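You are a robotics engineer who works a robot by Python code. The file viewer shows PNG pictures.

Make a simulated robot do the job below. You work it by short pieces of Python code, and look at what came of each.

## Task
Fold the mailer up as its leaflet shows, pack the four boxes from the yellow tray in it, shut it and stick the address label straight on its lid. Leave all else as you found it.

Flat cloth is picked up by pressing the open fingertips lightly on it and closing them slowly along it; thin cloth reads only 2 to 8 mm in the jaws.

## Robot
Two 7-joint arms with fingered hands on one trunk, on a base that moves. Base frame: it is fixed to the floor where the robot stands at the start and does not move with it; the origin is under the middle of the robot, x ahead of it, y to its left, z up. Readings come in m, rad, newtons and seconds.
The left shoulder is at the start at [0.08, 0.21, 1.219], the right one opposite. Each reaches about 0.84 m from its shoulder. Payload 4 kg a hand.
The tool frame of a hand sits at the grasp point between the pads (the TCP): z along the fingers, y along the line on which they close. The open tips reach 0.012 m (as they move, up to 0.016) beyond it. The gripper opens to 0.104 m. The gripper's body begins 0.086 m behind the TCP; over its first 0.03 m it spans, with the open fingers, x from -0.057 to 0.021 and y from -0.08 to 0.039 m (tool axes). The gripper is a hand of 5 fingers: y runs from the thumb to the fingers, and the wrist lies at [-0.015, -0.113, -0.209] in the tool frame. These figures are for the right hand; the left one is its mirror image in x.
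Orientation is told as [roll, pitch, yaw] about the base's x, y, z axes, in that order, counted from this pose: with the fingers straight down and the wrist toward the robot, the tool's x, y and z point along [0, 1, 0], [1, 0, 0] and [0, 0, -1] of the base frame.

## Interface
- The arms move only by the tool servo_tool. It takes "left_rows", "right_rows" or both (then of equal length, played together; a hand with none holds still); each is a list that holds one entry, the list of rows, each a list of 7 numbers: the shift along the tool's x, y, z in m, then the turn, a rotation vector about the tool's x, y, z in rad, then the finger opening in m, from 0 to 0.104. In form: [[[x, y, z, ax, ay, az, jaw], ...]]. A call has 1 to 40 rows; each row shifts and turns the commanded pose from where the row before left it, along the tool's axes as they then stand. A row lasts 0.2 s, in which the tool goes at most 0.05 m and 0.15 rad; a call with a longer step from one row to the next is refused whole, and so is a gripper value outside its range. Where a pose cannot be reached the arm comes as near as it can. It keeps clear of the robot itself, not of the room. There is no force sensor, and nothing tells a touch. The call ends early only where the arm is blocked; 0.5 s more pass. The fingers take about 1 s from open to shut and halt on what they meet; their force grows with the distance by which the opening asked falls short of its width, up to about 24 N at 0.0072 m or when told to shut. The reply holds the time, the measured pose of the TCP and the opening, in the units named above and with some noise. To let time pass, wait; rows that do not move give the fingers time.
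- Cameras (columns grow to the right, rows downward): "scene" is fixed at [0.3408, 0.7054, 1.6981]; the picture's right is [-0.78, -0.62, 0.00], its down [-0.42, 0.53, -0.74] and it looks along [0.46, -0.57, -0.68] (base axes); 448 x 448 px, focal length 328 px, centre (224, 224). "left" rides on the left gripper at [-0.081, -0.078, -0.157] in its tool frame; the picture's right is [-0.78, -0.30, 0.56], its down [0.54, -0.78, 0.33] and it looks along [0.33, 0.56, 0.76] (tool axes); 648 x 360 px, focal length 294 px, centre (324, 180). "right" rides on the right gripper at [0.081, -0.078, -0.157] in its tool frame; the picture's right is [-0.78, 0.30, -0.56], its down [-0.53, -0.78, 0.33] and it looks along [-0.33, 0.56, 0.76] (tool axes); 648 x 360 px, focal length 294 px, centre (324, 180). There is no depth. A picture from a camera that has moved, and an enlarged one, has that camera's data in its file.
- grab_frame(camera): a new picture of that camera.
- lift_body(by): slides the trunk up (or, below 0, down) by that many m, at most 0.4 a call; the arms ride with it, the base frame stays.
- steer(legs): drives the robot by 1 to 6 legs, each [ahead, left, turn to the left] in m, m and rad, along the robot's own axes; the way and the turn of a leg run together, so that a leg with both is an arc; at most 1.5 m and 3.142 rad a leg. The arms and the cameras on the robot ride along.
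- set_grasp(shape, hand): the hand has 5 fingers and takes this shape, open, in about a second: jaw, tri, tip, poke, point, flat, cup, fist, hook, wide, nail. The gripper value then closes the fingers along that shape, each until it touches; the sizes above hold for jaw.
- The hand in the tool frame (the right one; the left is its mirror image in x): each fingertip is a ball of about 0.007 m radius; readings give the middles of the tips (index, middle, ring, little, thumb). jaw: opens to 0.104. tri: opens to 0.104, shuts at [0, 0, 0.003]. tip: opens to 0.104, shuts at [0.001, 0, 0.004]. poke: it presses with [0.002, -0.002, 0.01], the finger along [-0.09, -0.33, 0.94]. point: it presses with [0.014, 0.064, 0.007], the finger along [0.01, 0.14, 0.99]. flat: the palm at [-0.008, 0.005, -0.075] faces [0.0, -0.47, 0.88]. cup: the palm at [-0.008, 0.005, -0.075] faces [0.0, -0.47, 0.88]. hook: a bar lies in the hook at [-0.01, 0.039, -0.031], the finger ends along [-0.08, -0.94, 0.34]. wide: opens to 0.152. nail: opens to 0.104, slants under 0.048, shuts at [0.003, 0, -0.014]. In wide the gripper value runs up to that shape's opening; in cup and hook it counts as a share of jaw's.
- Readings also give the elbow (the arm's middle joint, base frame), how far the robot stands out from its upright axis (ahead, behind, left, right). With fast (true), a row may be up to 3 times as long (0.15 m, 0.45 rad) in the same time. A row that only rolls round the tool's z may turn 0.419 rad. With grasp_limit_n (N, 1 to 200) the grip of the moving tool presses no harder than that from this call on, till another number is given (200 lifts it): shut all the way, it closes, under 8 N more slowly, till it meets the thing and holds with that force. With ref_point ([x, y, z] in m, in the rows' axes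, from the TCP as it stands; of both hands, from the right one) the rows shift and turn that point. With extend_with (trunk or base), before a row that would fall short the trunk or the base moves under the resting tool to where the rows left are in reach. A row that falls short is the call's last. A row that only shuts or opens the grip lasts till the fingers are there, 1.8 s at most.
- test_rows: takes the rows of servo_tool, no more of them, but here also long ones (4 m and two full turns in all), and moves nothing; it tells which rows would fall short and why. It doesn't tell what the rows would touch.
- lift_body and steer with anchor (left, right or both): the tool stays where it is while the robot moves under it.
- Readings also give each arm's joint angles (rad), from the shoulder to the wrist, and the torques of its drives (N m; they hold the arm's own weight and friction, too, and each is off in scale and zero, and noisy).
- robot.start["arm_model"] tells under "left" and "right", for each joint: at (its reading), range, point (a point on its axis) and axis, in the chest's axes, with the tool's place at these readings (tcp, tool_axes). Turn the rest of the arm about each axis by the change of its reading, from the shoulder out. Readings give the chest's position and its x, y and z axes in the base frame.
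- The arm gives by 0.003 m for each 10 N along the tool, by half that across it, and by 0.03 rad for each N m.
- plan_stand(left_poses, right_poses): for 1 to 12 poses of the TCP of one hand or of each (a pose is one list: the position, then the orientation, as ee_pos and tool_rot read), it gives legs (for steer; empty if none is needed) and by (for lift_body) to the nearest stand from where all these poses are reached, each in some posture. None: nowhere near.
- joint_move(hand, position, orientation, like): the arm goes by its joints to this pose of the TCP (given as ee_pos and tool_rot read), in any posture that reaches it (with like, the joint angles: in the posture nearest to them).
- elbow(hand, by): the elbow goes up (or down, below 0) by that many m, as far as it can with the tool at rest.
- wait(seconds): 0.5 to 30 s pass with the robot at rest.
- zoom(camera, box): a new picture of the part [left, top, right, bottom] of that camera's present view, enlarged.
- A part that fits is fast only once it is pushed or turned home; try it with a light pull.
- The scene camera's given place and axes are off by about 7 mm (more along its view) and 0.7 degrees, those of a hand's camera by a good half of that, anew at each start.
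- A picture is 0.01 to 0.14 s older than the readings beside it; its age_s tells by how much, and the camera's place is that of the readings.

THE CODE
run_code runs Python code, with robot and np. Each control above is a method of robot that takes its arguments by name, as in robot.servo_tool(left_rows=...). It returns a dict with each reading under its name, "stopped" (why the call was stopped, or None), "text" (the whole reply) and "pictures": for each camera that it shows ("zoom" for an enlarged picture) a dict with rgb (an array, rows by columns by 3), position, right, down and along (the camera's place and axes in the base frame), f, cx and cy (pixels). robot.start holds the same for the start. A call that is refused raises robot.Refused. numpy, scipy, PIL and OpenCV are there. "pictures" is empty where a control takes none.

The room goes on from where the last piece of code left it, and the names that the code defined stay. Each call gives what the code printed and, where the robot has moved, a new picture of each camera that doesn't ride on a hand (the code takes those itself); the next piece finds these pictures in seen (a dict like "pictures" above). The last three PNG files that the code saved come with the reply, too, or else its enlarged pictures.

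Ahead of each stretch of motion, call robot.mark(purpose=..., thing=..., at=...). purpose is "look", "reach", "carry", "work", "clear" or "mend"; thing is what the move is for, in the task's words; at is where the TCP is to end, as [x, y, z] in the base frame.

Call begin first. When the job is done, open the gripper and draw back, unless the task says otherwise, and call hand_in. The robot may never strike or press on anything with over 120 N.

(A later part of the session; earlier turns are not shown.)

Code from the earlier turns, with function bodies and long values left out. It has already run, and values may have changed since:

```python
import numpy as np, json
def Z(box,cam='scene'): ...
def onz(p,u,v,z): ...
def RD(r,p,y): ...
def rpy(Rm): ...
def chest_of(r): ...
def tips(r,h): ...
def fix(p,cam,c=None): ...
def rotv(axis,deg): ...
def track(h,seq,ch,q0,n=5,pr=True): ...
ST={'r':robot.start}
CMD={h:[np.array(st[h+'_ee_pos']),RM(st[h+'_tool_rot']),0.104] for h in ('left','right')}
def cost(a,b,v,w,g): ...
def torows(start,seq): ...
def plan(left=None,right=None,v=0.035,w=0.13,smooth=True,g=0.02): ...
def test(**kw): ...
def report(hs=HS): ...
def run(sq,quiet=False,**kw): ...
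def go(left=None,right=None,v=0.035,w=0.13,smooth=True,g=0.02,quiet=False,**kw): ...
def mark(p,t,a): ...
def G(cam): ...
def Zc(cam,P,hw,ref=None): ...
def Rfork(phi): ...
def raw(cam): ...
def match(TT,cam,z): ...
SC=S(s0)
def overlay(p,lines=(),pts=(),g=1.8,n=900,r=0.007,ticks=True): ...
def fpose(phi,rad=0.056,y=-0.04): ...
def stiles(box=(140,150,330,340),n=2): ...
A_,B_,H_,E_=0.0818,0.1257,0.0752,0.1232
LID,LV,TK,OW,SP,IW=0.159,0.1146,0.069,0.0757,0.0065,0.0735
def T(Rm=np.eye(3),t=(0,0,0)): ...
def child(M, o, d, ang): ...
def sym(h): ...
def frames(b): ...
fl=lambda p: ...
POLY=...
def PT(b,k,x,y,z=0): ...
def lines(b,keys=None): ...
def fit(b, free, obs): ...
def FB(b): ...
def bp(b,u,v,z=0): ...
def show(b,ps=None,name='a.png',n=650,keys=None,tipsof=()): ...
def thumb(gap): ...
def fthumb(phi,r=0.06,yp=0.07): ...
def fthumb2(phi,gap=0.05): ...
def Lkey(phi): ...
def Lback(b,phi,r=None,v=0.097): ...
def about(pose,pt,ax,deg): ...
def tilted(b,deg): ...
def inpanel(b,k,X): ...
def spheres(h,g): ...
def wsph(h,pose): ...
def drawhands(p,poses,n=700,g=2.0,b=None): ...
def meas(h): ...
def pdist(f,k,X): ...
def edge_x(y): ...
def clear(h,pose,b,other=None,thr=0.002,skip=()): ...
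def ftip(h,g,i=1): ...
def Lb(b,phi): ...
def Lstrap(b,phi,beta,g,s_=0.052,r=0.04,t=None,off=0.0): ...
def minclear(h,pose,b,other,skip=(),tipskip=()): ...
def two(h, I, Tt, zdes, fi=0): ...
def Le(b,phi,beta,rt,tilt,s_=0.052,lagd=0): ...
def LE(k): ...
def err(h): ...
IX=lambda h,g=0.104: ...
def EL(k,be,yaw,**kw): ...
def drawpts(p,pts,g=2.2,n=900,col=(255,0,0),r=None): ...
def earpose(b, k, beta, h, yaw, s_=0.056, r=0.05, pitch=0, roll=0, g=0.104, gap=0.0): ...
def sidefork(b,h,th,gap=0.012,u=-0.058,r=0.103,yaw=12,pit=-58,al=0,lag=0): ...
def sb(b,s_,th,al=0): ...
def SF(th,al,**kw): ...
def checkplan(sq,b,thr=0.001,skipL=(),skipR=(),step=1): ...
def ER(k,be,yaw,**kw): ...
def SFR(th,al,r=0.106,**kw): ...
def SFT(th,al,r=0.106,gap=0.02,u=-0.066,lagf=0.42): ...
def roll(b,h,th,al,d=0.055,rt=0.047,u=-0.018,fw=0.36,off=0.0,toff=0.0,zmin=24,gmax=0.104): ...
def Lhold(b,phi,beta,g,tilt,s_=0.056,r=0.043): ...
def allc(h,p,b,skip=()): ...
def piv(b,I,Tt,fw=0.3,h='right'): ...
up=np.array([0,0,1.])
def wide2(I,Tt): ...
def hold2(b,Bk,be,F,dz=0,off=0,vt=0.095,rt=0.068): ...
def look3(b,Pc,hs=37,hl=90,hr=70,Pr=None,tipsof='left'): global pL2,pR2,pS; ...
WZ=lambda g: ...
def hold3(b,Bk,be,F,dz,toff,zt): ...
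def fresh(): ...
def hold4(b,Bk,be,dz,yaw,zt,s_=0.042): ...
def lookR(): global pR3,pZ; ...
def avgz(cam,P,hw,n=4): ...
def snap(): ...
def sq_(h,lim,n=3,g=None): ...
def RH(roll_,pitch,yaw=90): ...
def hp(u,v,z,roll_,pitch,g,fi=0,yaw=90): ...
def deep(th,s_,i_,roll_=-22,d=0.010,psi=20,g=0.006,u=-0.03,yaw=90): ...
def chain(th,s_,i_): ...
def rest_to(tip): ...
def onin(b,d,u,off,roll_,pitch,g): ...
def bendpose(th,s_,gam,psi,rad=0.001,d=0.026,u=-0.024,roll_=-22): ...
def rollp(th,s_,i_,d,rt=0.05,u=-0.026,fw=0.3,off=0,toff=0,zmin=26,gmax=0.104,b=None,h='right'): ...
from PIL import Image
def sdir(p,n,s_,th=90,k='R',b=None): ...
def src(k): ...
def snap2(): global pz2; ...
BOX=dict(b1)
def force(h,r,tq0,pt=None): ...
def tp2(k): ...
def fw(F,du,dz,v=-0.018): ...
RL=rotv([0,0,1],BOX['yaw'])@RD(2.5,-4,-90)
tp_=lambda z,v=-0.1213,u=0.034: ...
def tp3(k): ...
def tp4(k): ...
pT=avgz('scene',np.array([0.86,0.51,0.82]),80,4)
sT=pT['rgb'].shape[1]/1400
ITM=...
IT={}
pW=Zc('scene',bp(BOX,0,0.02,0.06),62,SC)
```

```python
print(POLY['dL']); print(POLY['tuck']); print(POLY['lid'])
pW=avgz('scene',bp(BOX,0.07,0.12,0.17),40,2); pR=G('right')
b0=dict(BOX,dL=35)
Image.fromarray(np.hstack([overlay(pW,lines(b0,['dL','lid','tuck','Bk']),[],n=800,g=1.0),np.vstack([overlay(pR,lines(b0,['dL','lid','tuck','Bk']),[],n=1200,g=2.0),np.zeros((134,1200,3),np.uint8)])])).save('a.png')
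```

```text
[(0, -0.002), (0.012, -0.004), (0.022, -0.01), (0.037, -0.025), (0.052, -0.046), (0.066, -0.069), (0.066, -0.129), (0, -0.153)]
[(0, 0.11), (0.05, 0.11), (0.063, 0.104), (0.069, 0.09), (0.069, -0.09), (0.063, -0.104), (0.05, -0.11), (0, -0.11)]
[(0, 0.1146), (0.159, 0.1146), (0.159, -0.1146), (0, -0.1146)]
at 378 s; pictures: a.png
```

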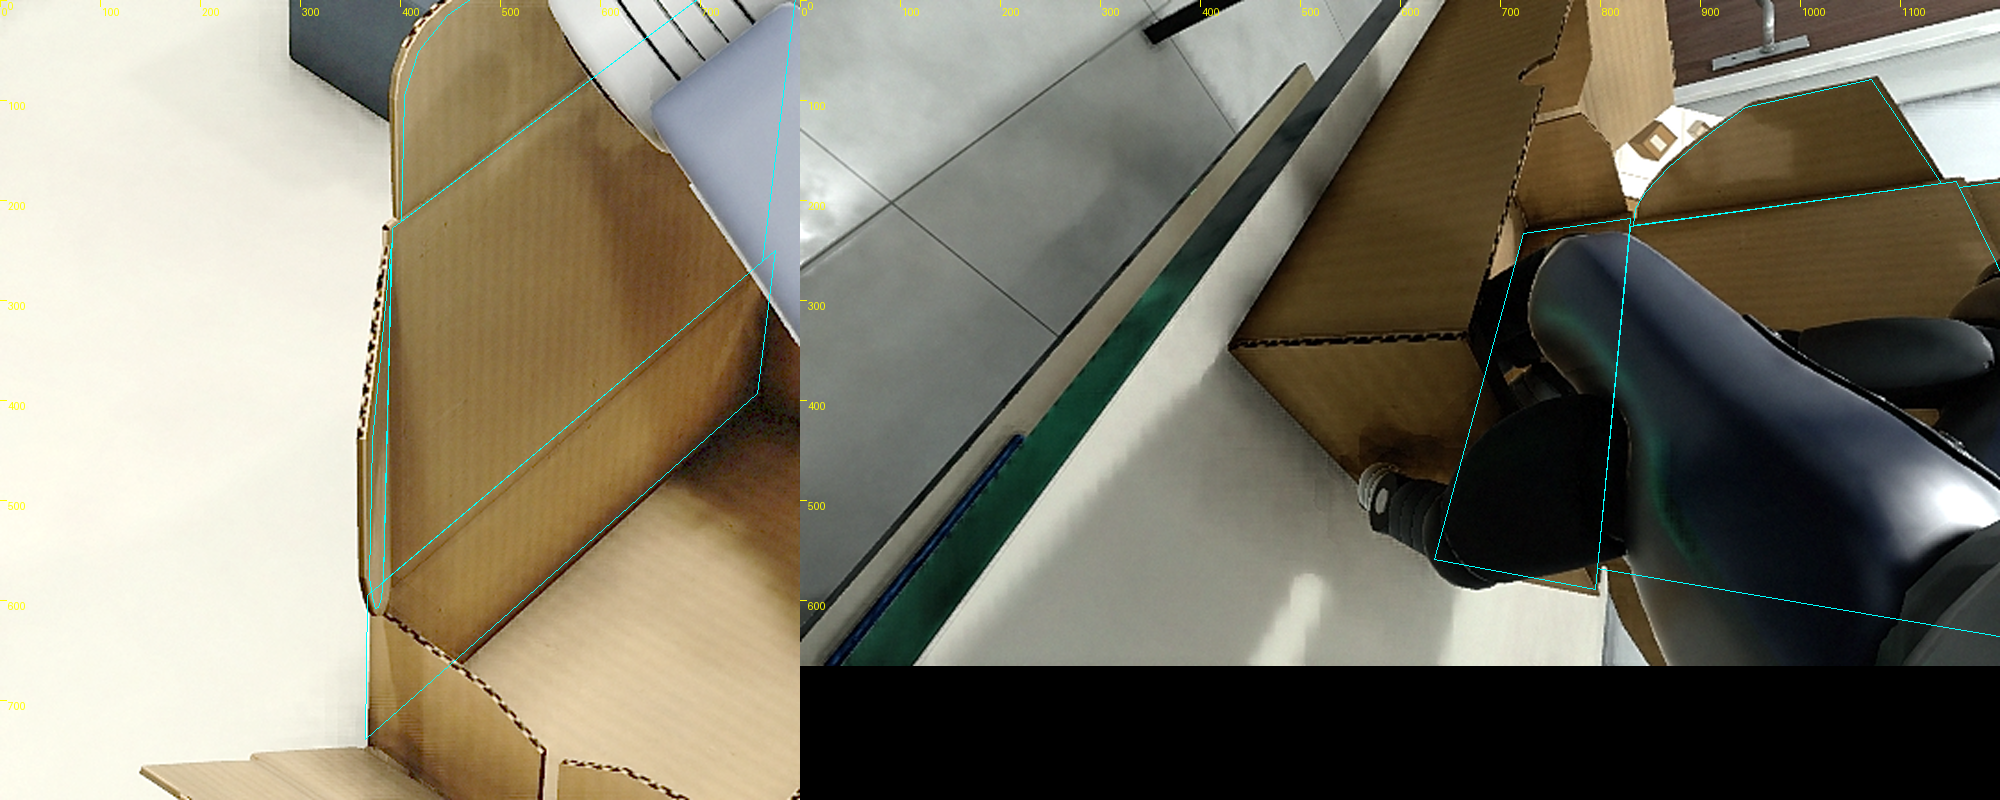

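```python
BOX.update(dL=33,x=BOX['x']-0.001); Bi=np.linalg.inv(FB(BOX))
def dpose(a,dt=0.040,zt=0.0095,di=0.015,zi=-0.0085,y=-0.116,lean=0.0,b=None,k='dL',h='left'):
    b=dict(b or BOX,**{k:a}); f=frames(b)[k]
    Tt=(f@np.array([dt,y+0.002,zt,1]))[:3]; I=(f@np.array([di,y,zi,1]))[:3]
    return two(h,I,Tt,np.array([lean,0,-1.0])),b
mr=(meas('right')[0],meas('right')[1],0.006)
DP=[dpose(33,0.036,0.024,0.026,-0.022,-0.178,0.15),dpose(33,0.036,0.022,0.026,-0.02,-0.120,0.15),dpose(33,lean=0.15),dpose(10,lean=0.15),dpose(-15,lean=0.15),dpose(-35,lean=0.15),dpose(-52,lean=0.15)]
for p,b in DP: print(b['dL'],p[0].round(3),np.degrees(rpy(p[1])).round(0),round(p[2],4),clear('left',p,b,mr,thr=0.006))
Wa=(bp(BOX,0.0,-0.04,0.15),rotv([0,0,1],BOX['yaw'])@RD(0,-4,-65),0.03); Wb=(bp(BOX,0.01,0.115,0.245),rotv([0,0,1],BOX['yaw'])@RD(0,-6,0),0.03)
seq=[('a',)+Wa[:2],('b',)+Wb[:2]]+[(str(b['dL']),p[0],p[1]) for p,b in DP]
track('left',seq,chest_of(ST['r']),ST['r']['left_joint angles'])
sq=plan(left=[(CMD['left'][0]+0.015*up,RL,0.03),Wa,Wb,DP[0][0],DP[1][0]],v=0.04,w=0.14)
bad=checkplan(sq,BOX,thr=0.004)
```

```text
33 [0.818 0.095 1.056] [-3. -3. 26.] 0.0306 
33 [0.819 0.095 0.998] [-3. -3. 26.] 0.0267 
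33 [0.823 0.092 0.995] [  2.  -6. -12.] 0.0144 tuck:imcp 1, dL:itip 0
10 [0.834 0.095 0.995] [  5.  -6. -35.] 0.0144 tuck:imcp -3, dL:itip 0
-15 [0.847 0.093 0.995] [  7.  -6. -60.] 0.0144 lid:ipip 6, tuck:imcp -6, dL:itip 0
-35 [0.855 0.088 0.995] [  8.  -6. -80.] 0.0144 lid:ipip 3, tuck:imcp -7, dL:itip 0
-52 [0.861 0.081 0.995] [  7.  -6. -97.] 0.0144 lid:ipip -1, tuck:imcp -8, dL:itip 0
a 0.000 m0.48(j6) [-0.1433  0.7477 -0.2464  1.3707  0.6513 -1.5286 -0.6242] [0.4889 0.1433 0.9848 0.7151 0.0368 1.1518]
b 0.000 m0.20(j6) [-0.0912  0.7508 -0.1788  1.7996 -0.0432 -1.8076  0.2148] [0.4902 0.1518 0.9852 0.6323 0.0872 1.2422]
33 0.000 m0.17(j6) [-0.1447  0.9198 -0.1573  1.5106 -0.2992 -1.838   0.5896] [0.5252 0.136  1.0204 0.6949 0.0633 1.2577]
33 0.000 m0.19(j6) [-0.1365  0.772  -0.1685  1.5196 -0.3061 -1.7026  0.631 ] [0.4942 0.1424 0.9892 0.6945 0.0636 1.1992]
33 0.000 m0.35(j6) [ 0.0209  0.7271 -0.1722  1.5705  0.1174 -1.5392 -0.0207] [0.485  0.1729 0.9807 0.6937 0.1254 1.1919]
10 0.000 m0.48(j6) [ 0.1118  0.7863 -0.1542  1.454   0.4239 -1.5206 -0.4589] [0.4973 0.1908 0.992  0.7214 0.1691 1.1912]
-15 0.000 m0.42(j6) [ 0.1641  0.9146 -0.139   1.2063  0.7099 -1.5821 -0.924 ] [0.5226 0.2051 1.0192 0.7696 0.2052 1.1907]
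-35 0.000 m0.34(j6) [ 0.166   1.0719 -0.1427  0.9027  0.8671 -1.6715 -1.2876] [0.5505 0.2102 1.057  0.8196 0.2191 1.1909]
-52 0.000 m0.26(j6) [ 0.1339  1.264  -0.1654  0.5283  0.9347 -1.7425 -1.6204] [0.5776 0.2061 1.1085 0.8664 0.2164 1.1915]
19 rows 0 l lid:lmcp 2
at 378 s; pictures: none, as the robot has not moved
```

```python
def dpose(a,dt=0.049,zt=0.0095,di=0.024,zi=-0.0085,y=-0.114,lean=(0.15,-0.1),b=None,k='dL',h='left',dy=0.005):
    b=dict(b or BOX,**{k:a}); f=frames(b)[k]
    Tt=(f@np.array([dt,y+dy,zt,1]))[:3]; I=(f@np.array([di,y,zi,1]))[:3]
    return two(h,I,Tt,np.array([lean[0],lean[1],-1.0])),b
DP=[dpose(33,0.043,0.024,0.033,-0.022,-0.175),dpose(33,0.043,0.022,0.033,-0.02,-0.120),dpose(33),dpose(10),dpose(-15),dpose(-35),dpose(-52)]
for p,b in DP: print(b['dL'],p[0].round(3),np.degrees(rpy(p[1])).round(0),round(p[2],4),clear('left',p,b,mr,thr=0.008))
seq=[('a',)+Wa[:2],('b',)+Wb[:2]]+[(str(b['dL']),p[0],p[1]) for p,b in DP]
print(track('left',seq,chest_of(ST['r']),ST['r']['left_joint angles'],pr=False))
sq=plan(left=[(CMD['left'][0]+np.array([-0.004,0.006,0.015]),RL,0.03),Wa,Wb,DP[0][0]],v=0.04,w=0.14)
bad=checkplan(sq,BOX,thr=0.004)
print(robot.test_rows(left_rows=[torows(CMD['left'],sq['left']+[p for p,b in DP[1:]])])['text'])
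```

```text
33 [0.815 0.101 1.051] [-9. -6. 26.] 0.0308 
33 [0.815 0.101 0.996] [-9. -7. 26.] 0.027 
33 [0.818 0.1   0.991] [ -4. -10. -12.] 0.0147 dL:itip 0
10 [0.833 0.104 0.991] [  0. -11. -35.] 0.0147 dL:itip 0
-15 [0.849 0.102 0.991] [  4. -11. -60.] 0.0147 dL:itip 0
-35 [0.861 0.095 0.992] [  7. -12. -80.] 0.0147 lid:ipip 8, tuck:iprox 8, dL:itip 0
-52 [0.868 0.087 0.992] [  8. -12. -97.] 0.0147 lid:ipip 6, tuck:iprox 6, dL:itip 0
['a 0.000 m0.48(j6)', 'b 0.000 m0.20(j6)', '33 0.000 m0.21(j6)', '33 0.000 m0.28(j6)', '33 0.000 m0.45(j6)', '10 0.000 m0.53(j6)', '-15 0.000 m0.45(j6)', '-35 0.000 m0.36(j6)', '-52 0.000 m0.29(j6)']
18 rows 1 l HAND:itip -0 | 2 l HAND:itip 4
every row is in reach
left fingertips at the last pose, as now bent (base frame): [[0.86, 0.065, 0.991], [0.877, 0.064, 0.993], [0.892, 0.062, 0.999], [0.907, 0.061, 1.013], [0.872, 0.109, 0.983]]
at 378 s; pictures: scene
```

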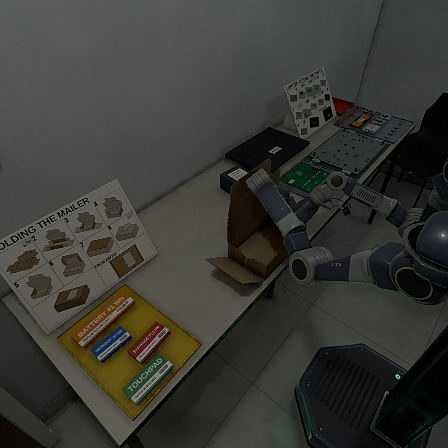

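```python
n=len(sq['left']); Pr,Rr,_=CMD['right']
sq['right']=[(Pr+np.array([0,-0.0005,-0.004])*min(1,max(0,(i-6)/5)),Rr,max(0.0,0.012-0.003*(i+1))) for i in range(n)]
mark('reach','mailer: left dust flap',DP[1][0][0])
r=run(sq,grasp_limit_n=18)
print([(Bi@np.r_[t,1])[:3].round(4) for t in tips(r,'right')])
pW=Zc('scene',bp(BOX,0.02,0.02,0.12),70,SC); pL=G('left'); pR=G('right')
Image.fromarray(overlay(pW,lines(BOX),tips(r,'left'),n=1000,g=2.4)).save('a.png')
Image.fromarray(np.vstack([overlay(pL,lines(BOX),tips(r,'left'),n=1100,g=1.8),overlay(pR,lines(BOX),tips(r,'left'),n=1100,g=1.8)])).save('b.png')
```

```text
left P [0.8155 0.1011 1.0513] err mm [ 0.8  0.1 -0. ] rot err deg [ 0.1 -0.  -0.2] gap 0.0303 q [-0.09  0.83 -0.17  1.64 -0.23 -1.77  0.62] tq [ 1.  12.4 -0.1  4.1 -0.4  0.9 -0.1]
right P [ 0.7233 -0.1666  0.8324] err mm [-1.5  2.2  5. ] rot err deg [ 0.1 -0.5  0.2] gap 0.0083 q [ 0.82  0.36 -0.94  1.6   0.9  -1.26 -1.61] tq [ 0.4  4.8  0.3  2.5  0.1 -0.1  0.1]
[array([-0.03  , -0.1108,  0.026 ]), array([-0.0157, -0.1102,  0.0339]), array([-0.0026, -0.1121,  0.0424]), array([ 0.0045, -0.1115,  0.0629]), array([-0.0248, -0.1299,  0.0289])]
at 383 s; pictures: scene, a.png, b.png
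```

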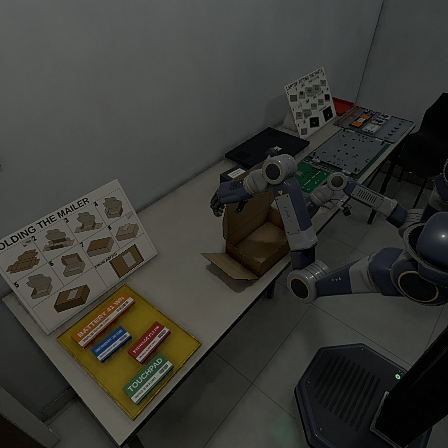

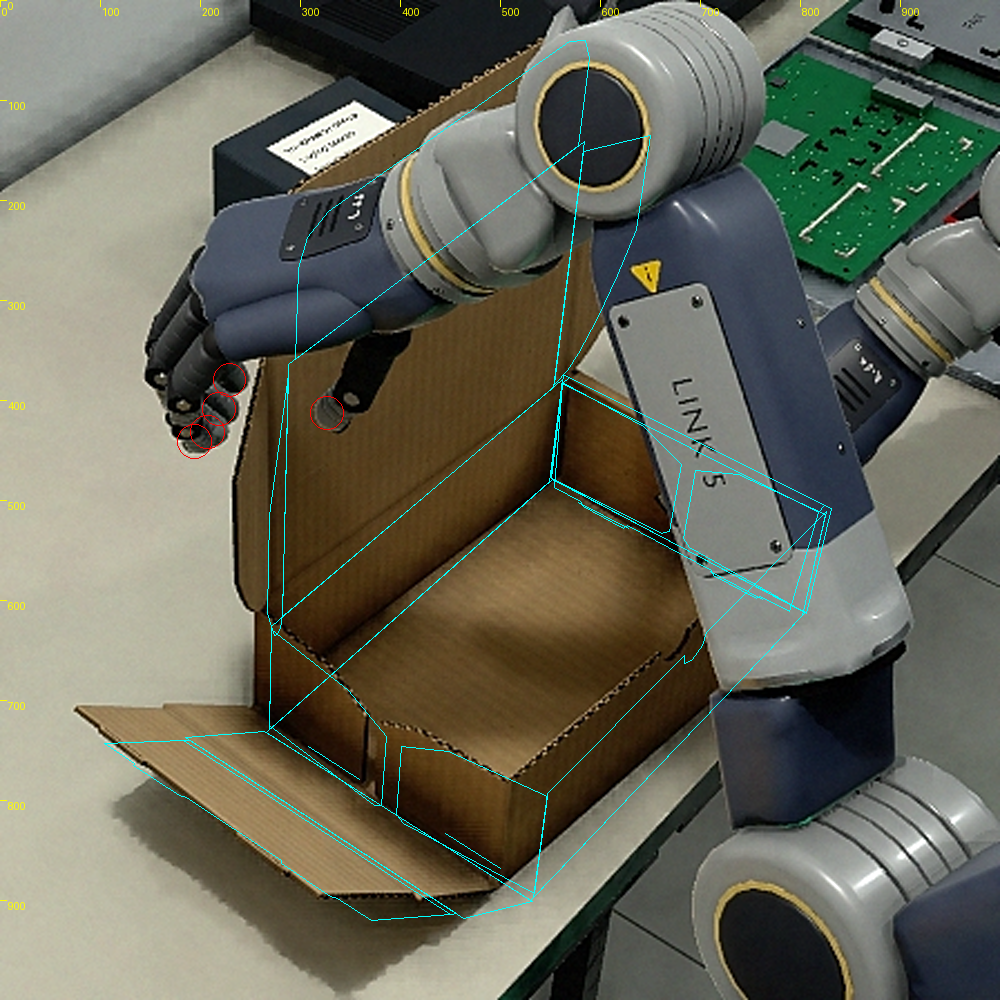

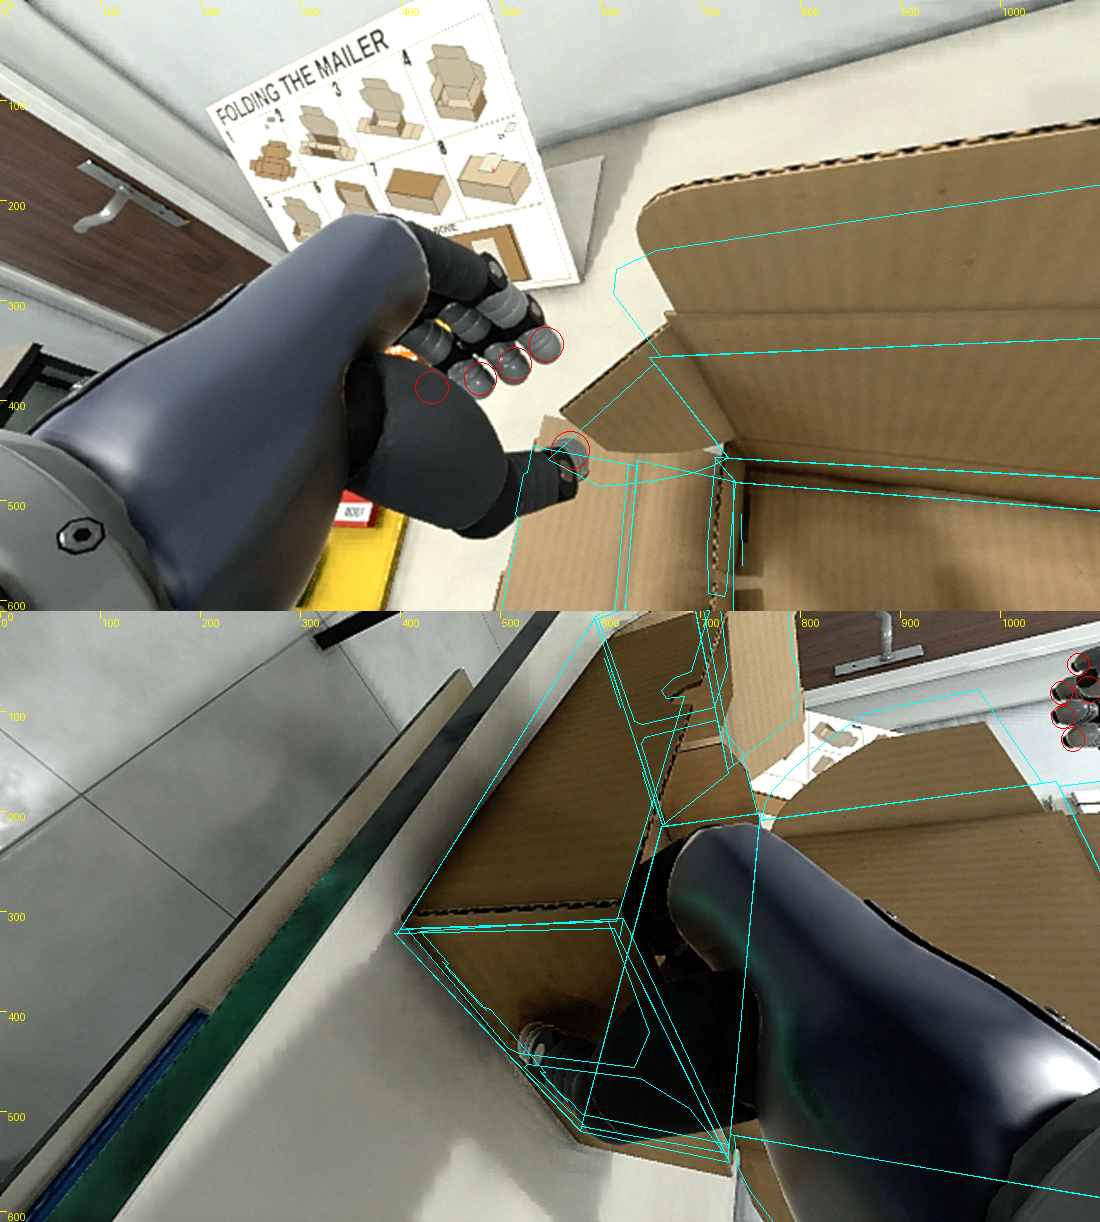

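```python
def zz(cam,box,n=3):
    ims=[fix(Z(box,cam),cam) for _ in range(n)]
    return dict(ims[0],rgb=np.mean([i['rgb'].astype(float) for i in ims],0).astype(np.uint8))
k=648/1100
q1=zz('left',[int(200*k),int(10*k),int(560*k),int(210*k)]); q2=zz('left',[int(420*k),int(105*k),int(580*k),int(215*k)]); q3=zz('left',[int(220*k),int(100*k),int(380*k),int(190*k)])
Image.fromarray(overlay(q1,[],[],n=1400,g=1.0,ticks=False)).save('a.png')
Image.fromarray(np.vstack([overlay(q2,[],[],n=1000,g=1.0,ticks=False),overlay(q3,[],[],n=1000,g=1.0,ticks=False)])).save('b.png')
obs=[(pW,1000,254,706,'base',A_,B_),(pW,1000,513,778,'F',H_,-E_),(pW,1000,76,709,'iL',IW,-0.0758),(pW,1000,326,896,'iL',IW,0.0758),(pW,1000,497,887,'base',-A_,B_),(pW,1000,163,705,'oL',OW,-0.0827),
 (pR,1100,403,921-611,'base',-A_,-B_),(pR,1100,730,1174-611,'oR',OW,0.0827),(pR,1100,1064,813-611,'lid',LID,LV),(pR,1100,986,723-611,'dL',0.066,-0.129),(pL,1100,665,313,'lid',LID,LV),(pL,1100,560,411,'dL',0.066,-0.129),(pL,1100,745,461,'base',A_,0.122)]
b1=fit(BOX,['x','y','yaw','Bk','F','oL','iL','lid','dL'],obs)
```

```text
{'x': 0.7609, 'y': -0.0476, 'yaw': -5.4151, 'Bk': 93.4095, 'F': 90.8209, 'oL': 39.4599, 'iL': -1.4956, 'lid': -5.676, 'dL': 32.0521} res mm [2.7 1.1 0.5 1.7 0.7 1.4 1.  1.2 5.2 4.  1.4 1.1 1.6]
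at 383 s; pictures: a.png, b.png
```

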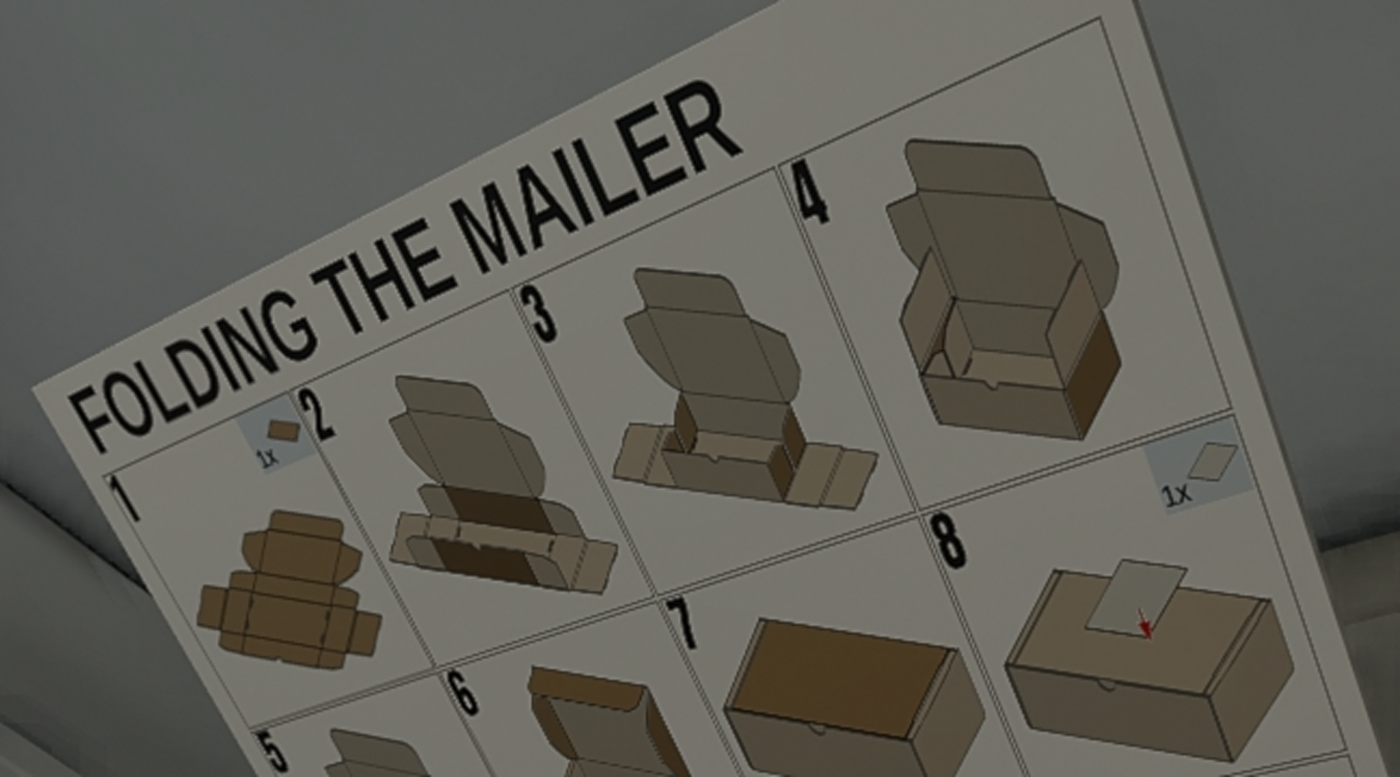

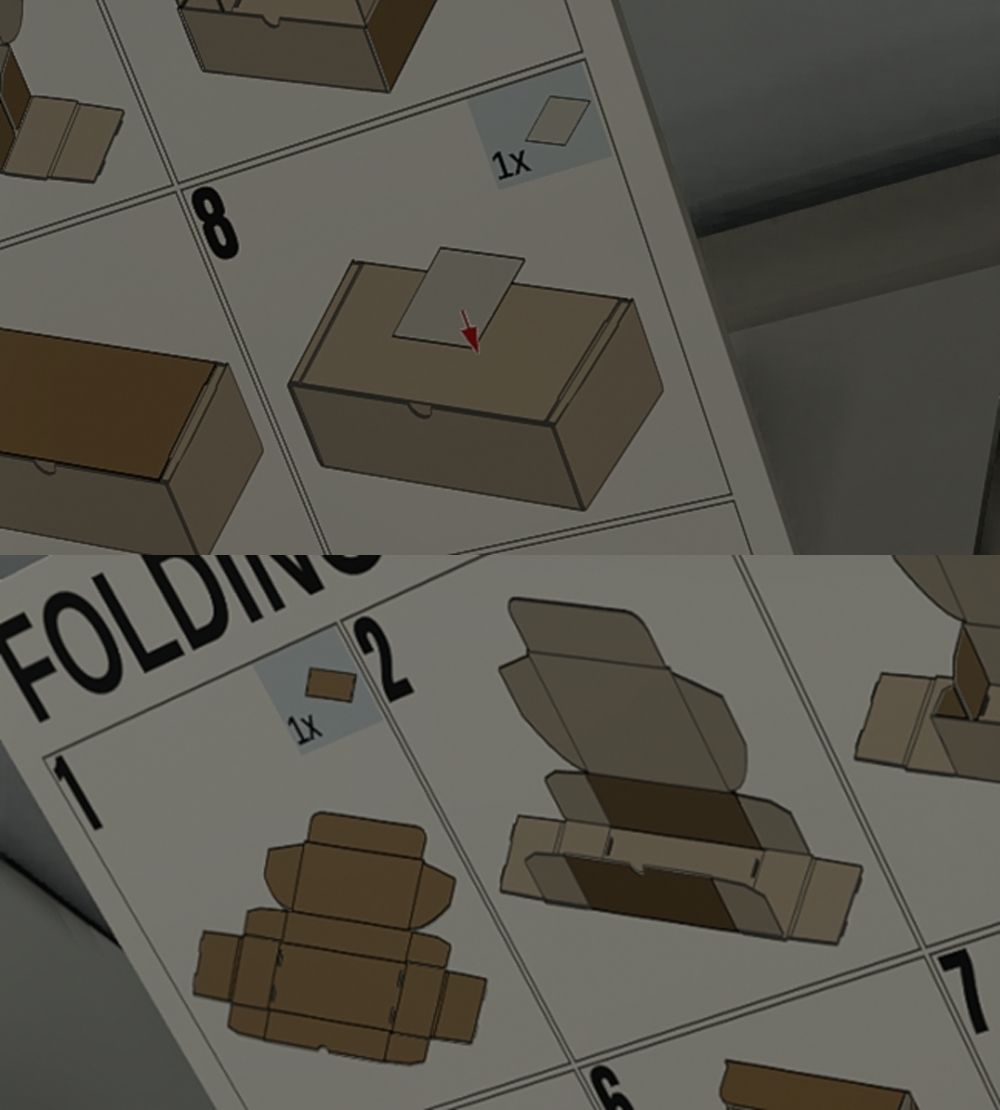

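```python
BOX=dict(b1); Bi=np.linalg.inv(FB(BOX)); B3=FB(BOX)[:3,:3]
mr=(meas('right')[0],meas('right')[1],0.006)
ln=(0.24,-0.1)
DP=[dpose(32,0.043,0.024,0.033,-0.022,-0.165,ln),dpose(32,0.043,0.022,0.033,-0.02,-0.120,ln)]+[dpose(a,lean=ln) for a in (32,10,-15,-35,-50)]
for p,b in DP: print(b['dL'],p[0].round(3),np.degrees(rpy(p[1])).round(0),round(p[2],4),clear('left',p,b,mr,thr=0.008))
seq=[(str(b['dL']),p[0],p[1]) for p,b in DP]
track('left',seq,chest_of(ST['r']),ST['r']['left_joint angles'])
sq=plan(left=[DP[0][0],DP[1][0]],v=0.02,w=0.1); checkplan(sq,BOX,thr=0.006)
print(robot.test_rows(left_rows=[torows(CMD['left'],[p for p,b in DP])])['text'])
q=Zc('left',PT(BOX,'dL',0.04,-0.13),90); Image.fromarray(overlay(q,lines(BOX),tips(ST['r'],'left'),n=1100,g=1.8)).save('a.png')
```

```text
32 [0.837 0.096 1.042] [-9. -3. 22.] 0.0308 
32 [0.835 0.096 0.997] [-9. -4. 21.] 0.027 
32 [0.838 0.094 0.992] [ -0.  -8. -16.] 0.0147 dL:itip 0
10 [0.852 0.097 0.991] [  5. -10. -38.] 0.0147 lid:ipip 8, dL:itip 0
-15 [0.868 0.094 0.991] [  9. -11. -63.] 0.0147 lid:ipip 4, tuck:iprox 5, dL:itip 0
-35 [0.879 0.087 0.991] [ 12. -13. -84.] 0.0147 lid:ipip 2, tuck:iprox 3, dL:itip 0
-50 [0.885 0.08  0.99 ] [ 12. -13. -99.] 0.0147 lid:ipip 1, tuck:ipip 2, dL:itip 0
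32 0.000 m0.25(j6) [-0.0774  0.8743 -0.1421  1.5041 -0.146  -1.6956  0.5661] [0.5154 0.1521 1.0107 0.7023 0.0947 1.239 ]
32 0.000 m0.33(j6) [-0.0699  0.7553 -0.1531  1.5177 -0.1564 -1.5842  0.5798] [0.4894 0.1559 0.9864 0.6991 0.0949 1.1931]
32 0.000 m0.46(j6) [ 0.0837  0.7358 -0.1803  1.5098  0.2565 -1.4504 -0.1078] [0.4843 0.1854 0.9828 0.706  0.1496 1.1826]
10 0.000 m0.57(j6) [ 0.16    0.8022 -0.1784  1.3729  0.5323 -1.4279 -0.5479] [0.4973 0.2018 0.9957 0.7349 0.1863 1.1792]
-15 0.000 m0.53(j6) [ 0.2001  0.9296 -0.1614  1.1093  0.8211 -1.4772 -1.0528] [0.5219 0.2147 1.0231 0.7822 0.2216 1.1734]
-35 0.000 m0.44(j6) [ 0.1913  1.1022 -0.1487  0.7616  0.9886 -1.5718 -1.4578] [0.5519 0.2182 1.0652 0.8334 0.2389 1.1689]
-50 0.000 m0.27(j4) [ 0.1513  1.3314 -0.1512  0.3042  1.0495 -1.6339 -1.8134] [0.5815 0.2123 1.128  0.8783 0.2404 1.1662]
6 rows 
every row is in reach
left fingertips at the last pose, as now bent (base frame): [[0.877, 0.058, 0.989], [0.894, 0.056, 0.993], [0.908, 0.055, 1.0], [0.921, 0.054, 1.016], [0.889, 0.101, 0.981]]
at 383 s; pictures: scene, a.png
```

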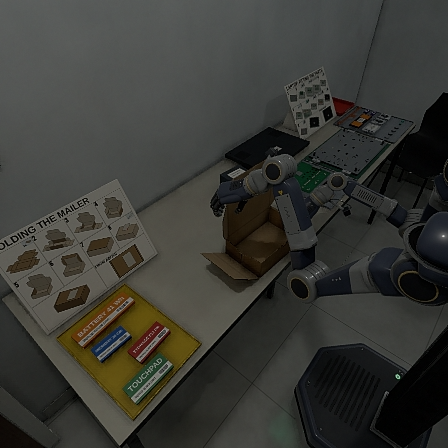

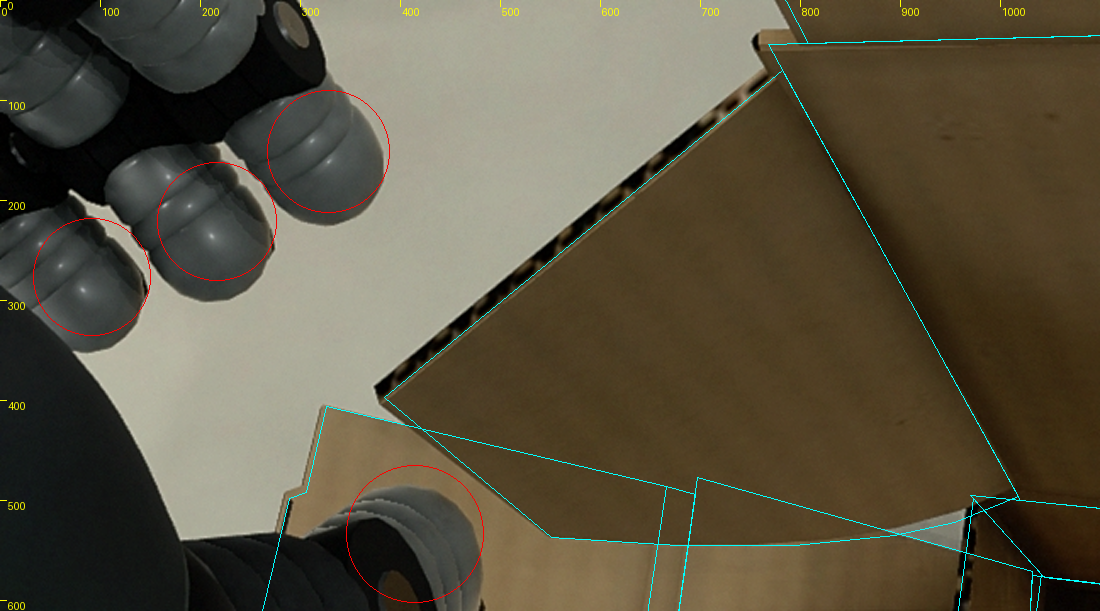

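```python
sh=[0,0,0,0,-0.003,-0.008,-0.013]
DQ=[(p[0]+np.array([s_,0,0]),p[1],p[2]) for (p,b),s_ in zip(DP,sh)]
mark('work','mailer: left dust flap (straighten)',DQ[-1][0])
r=go(left=DQ,v=0.02,w=0.11,g=0.006); report(['right'])
print(r['left_fingertips'])
bb=dict(BOX,dL=-50,lid=BOX['lid']+6)
pW=Zc('scene',bp(BOX,0.04,0.06,0.14),60,SC); pL=G('left'); pR=G('right')
Image.fromarray(overlay(pW,lines(bb),tips(r,'left'),n=1000,g=2.4)).save('a.png')
Image.fromarray(np.vstack([overlay(pL,lines(bb),tips(r,'left'),n=1100,g=1.8),overlay(pR,lines(bb),tips(r,'left'),n=1100,g=1.8)])).save('b.png')
```

```text
left P [0.8708 0.0796 0.9909] err mm [-1.2  0.   0.6] rot err deg [ 0.1  0.1 -0.3] gap 0.0142 q [ 0.18  1.24 -0.16  0.5   1.06 -1.69 -1.73] tq [ 0.3 14.4  0.6  5.4  0.9 -0.2 -0.1]
right P [ 0.7235 -0.1665  0.8322] err mm [-1.3  2.3  4.8] rot err deg [ 0.1 -0.4 -0. ] gap 0.0086 q [ 0.82  0.36 -0.94  1.6   0.9  -1.26 -1.6 ] tq [ 0.5  4.3  0.2  2.9  0.2 -0.2  0.1]
[[-0.0062, 0.0141, 0.0044], [0.0101, 0.0153, 0.0041], [0.0273, 0.009, 0.0003], [0.0421, 0.0103, -0.0105], [-0.0009, -0.0158, 0.0032]]
at 388 s; pictures: scene, a.png, b.png
```

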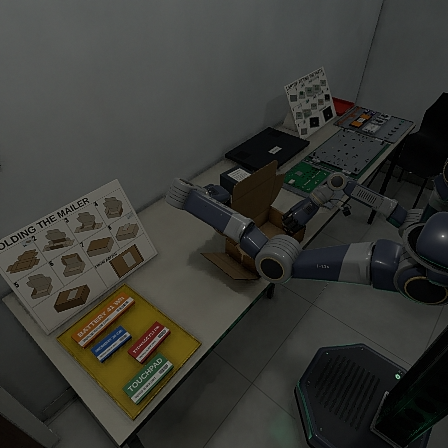

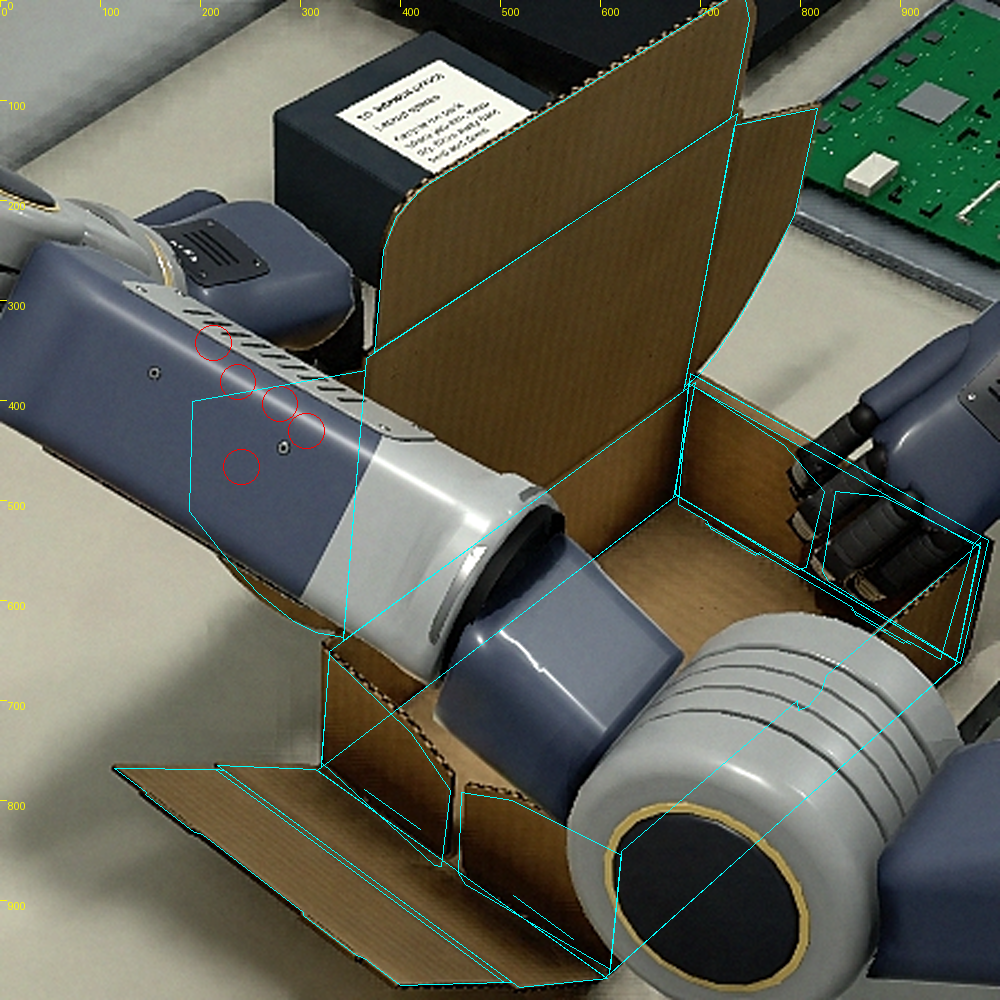

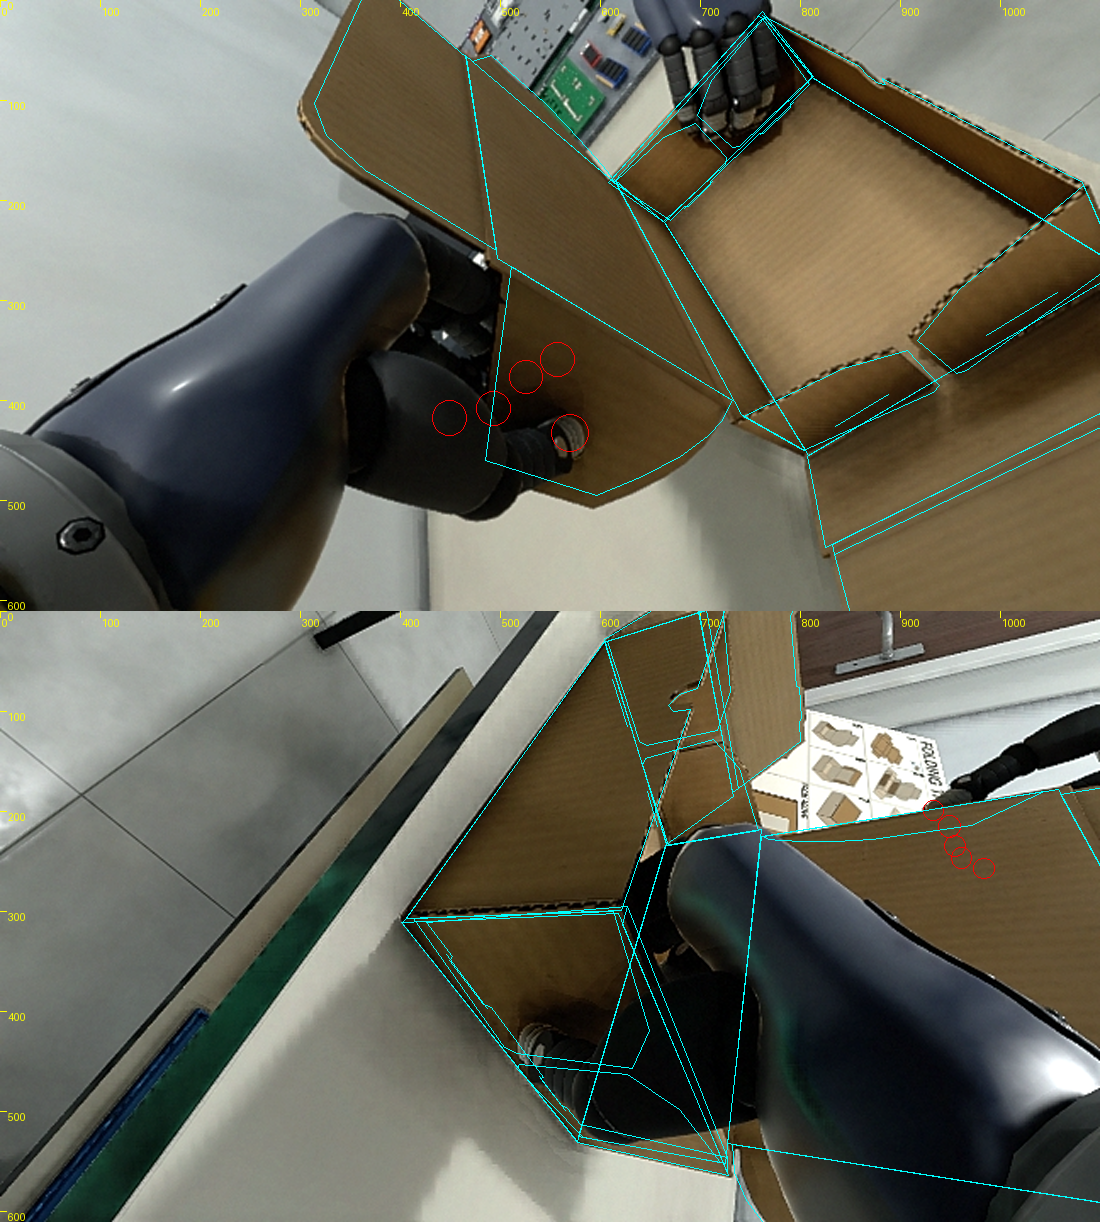

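```python
F0=dpose(-5,0.052,0.022,0.036,-0.022,-0.122,ln)[0]
mark('clear','mailer: left dust flap',F0[0])
r=go(left=[DQ[5],DQ[4],F0],v=0.02,w=0.13,g=0.008)
bb=dict(BOX,dL=0)
pW=Zc('scene',bp(BOX,0.04,0.06,0.14),60,SC); pL=G('left'); pR=G('right')
Image.fromarray(overlay(pW,lines(bb),tips(r,'left'),n=1000,g=2.4)).save('a.png')
Image.fromarray(np.vstack([overlay(pL,lines(bb),tips(r,'left'),n=1100,g=1.8),overlay(pR,lines(bb),tips(r,'left'),n=1100,g=1.8)])).save('b.png')
```

```text
left P [0.864  0.1041 0.9971] err mm [ 0.8 -0.3 -1.6] rot err deg [-0.2 -0.1 -0.2] gap 0.0302 q [ 0.13  0.87 -0.21  1.34  0.37 -1.47 -0.24] tq [ 1.2 13.8  0.4  5.4  0.   0.9 -0.1]
at 391 s; pictures: scene, a.png, b.png
```

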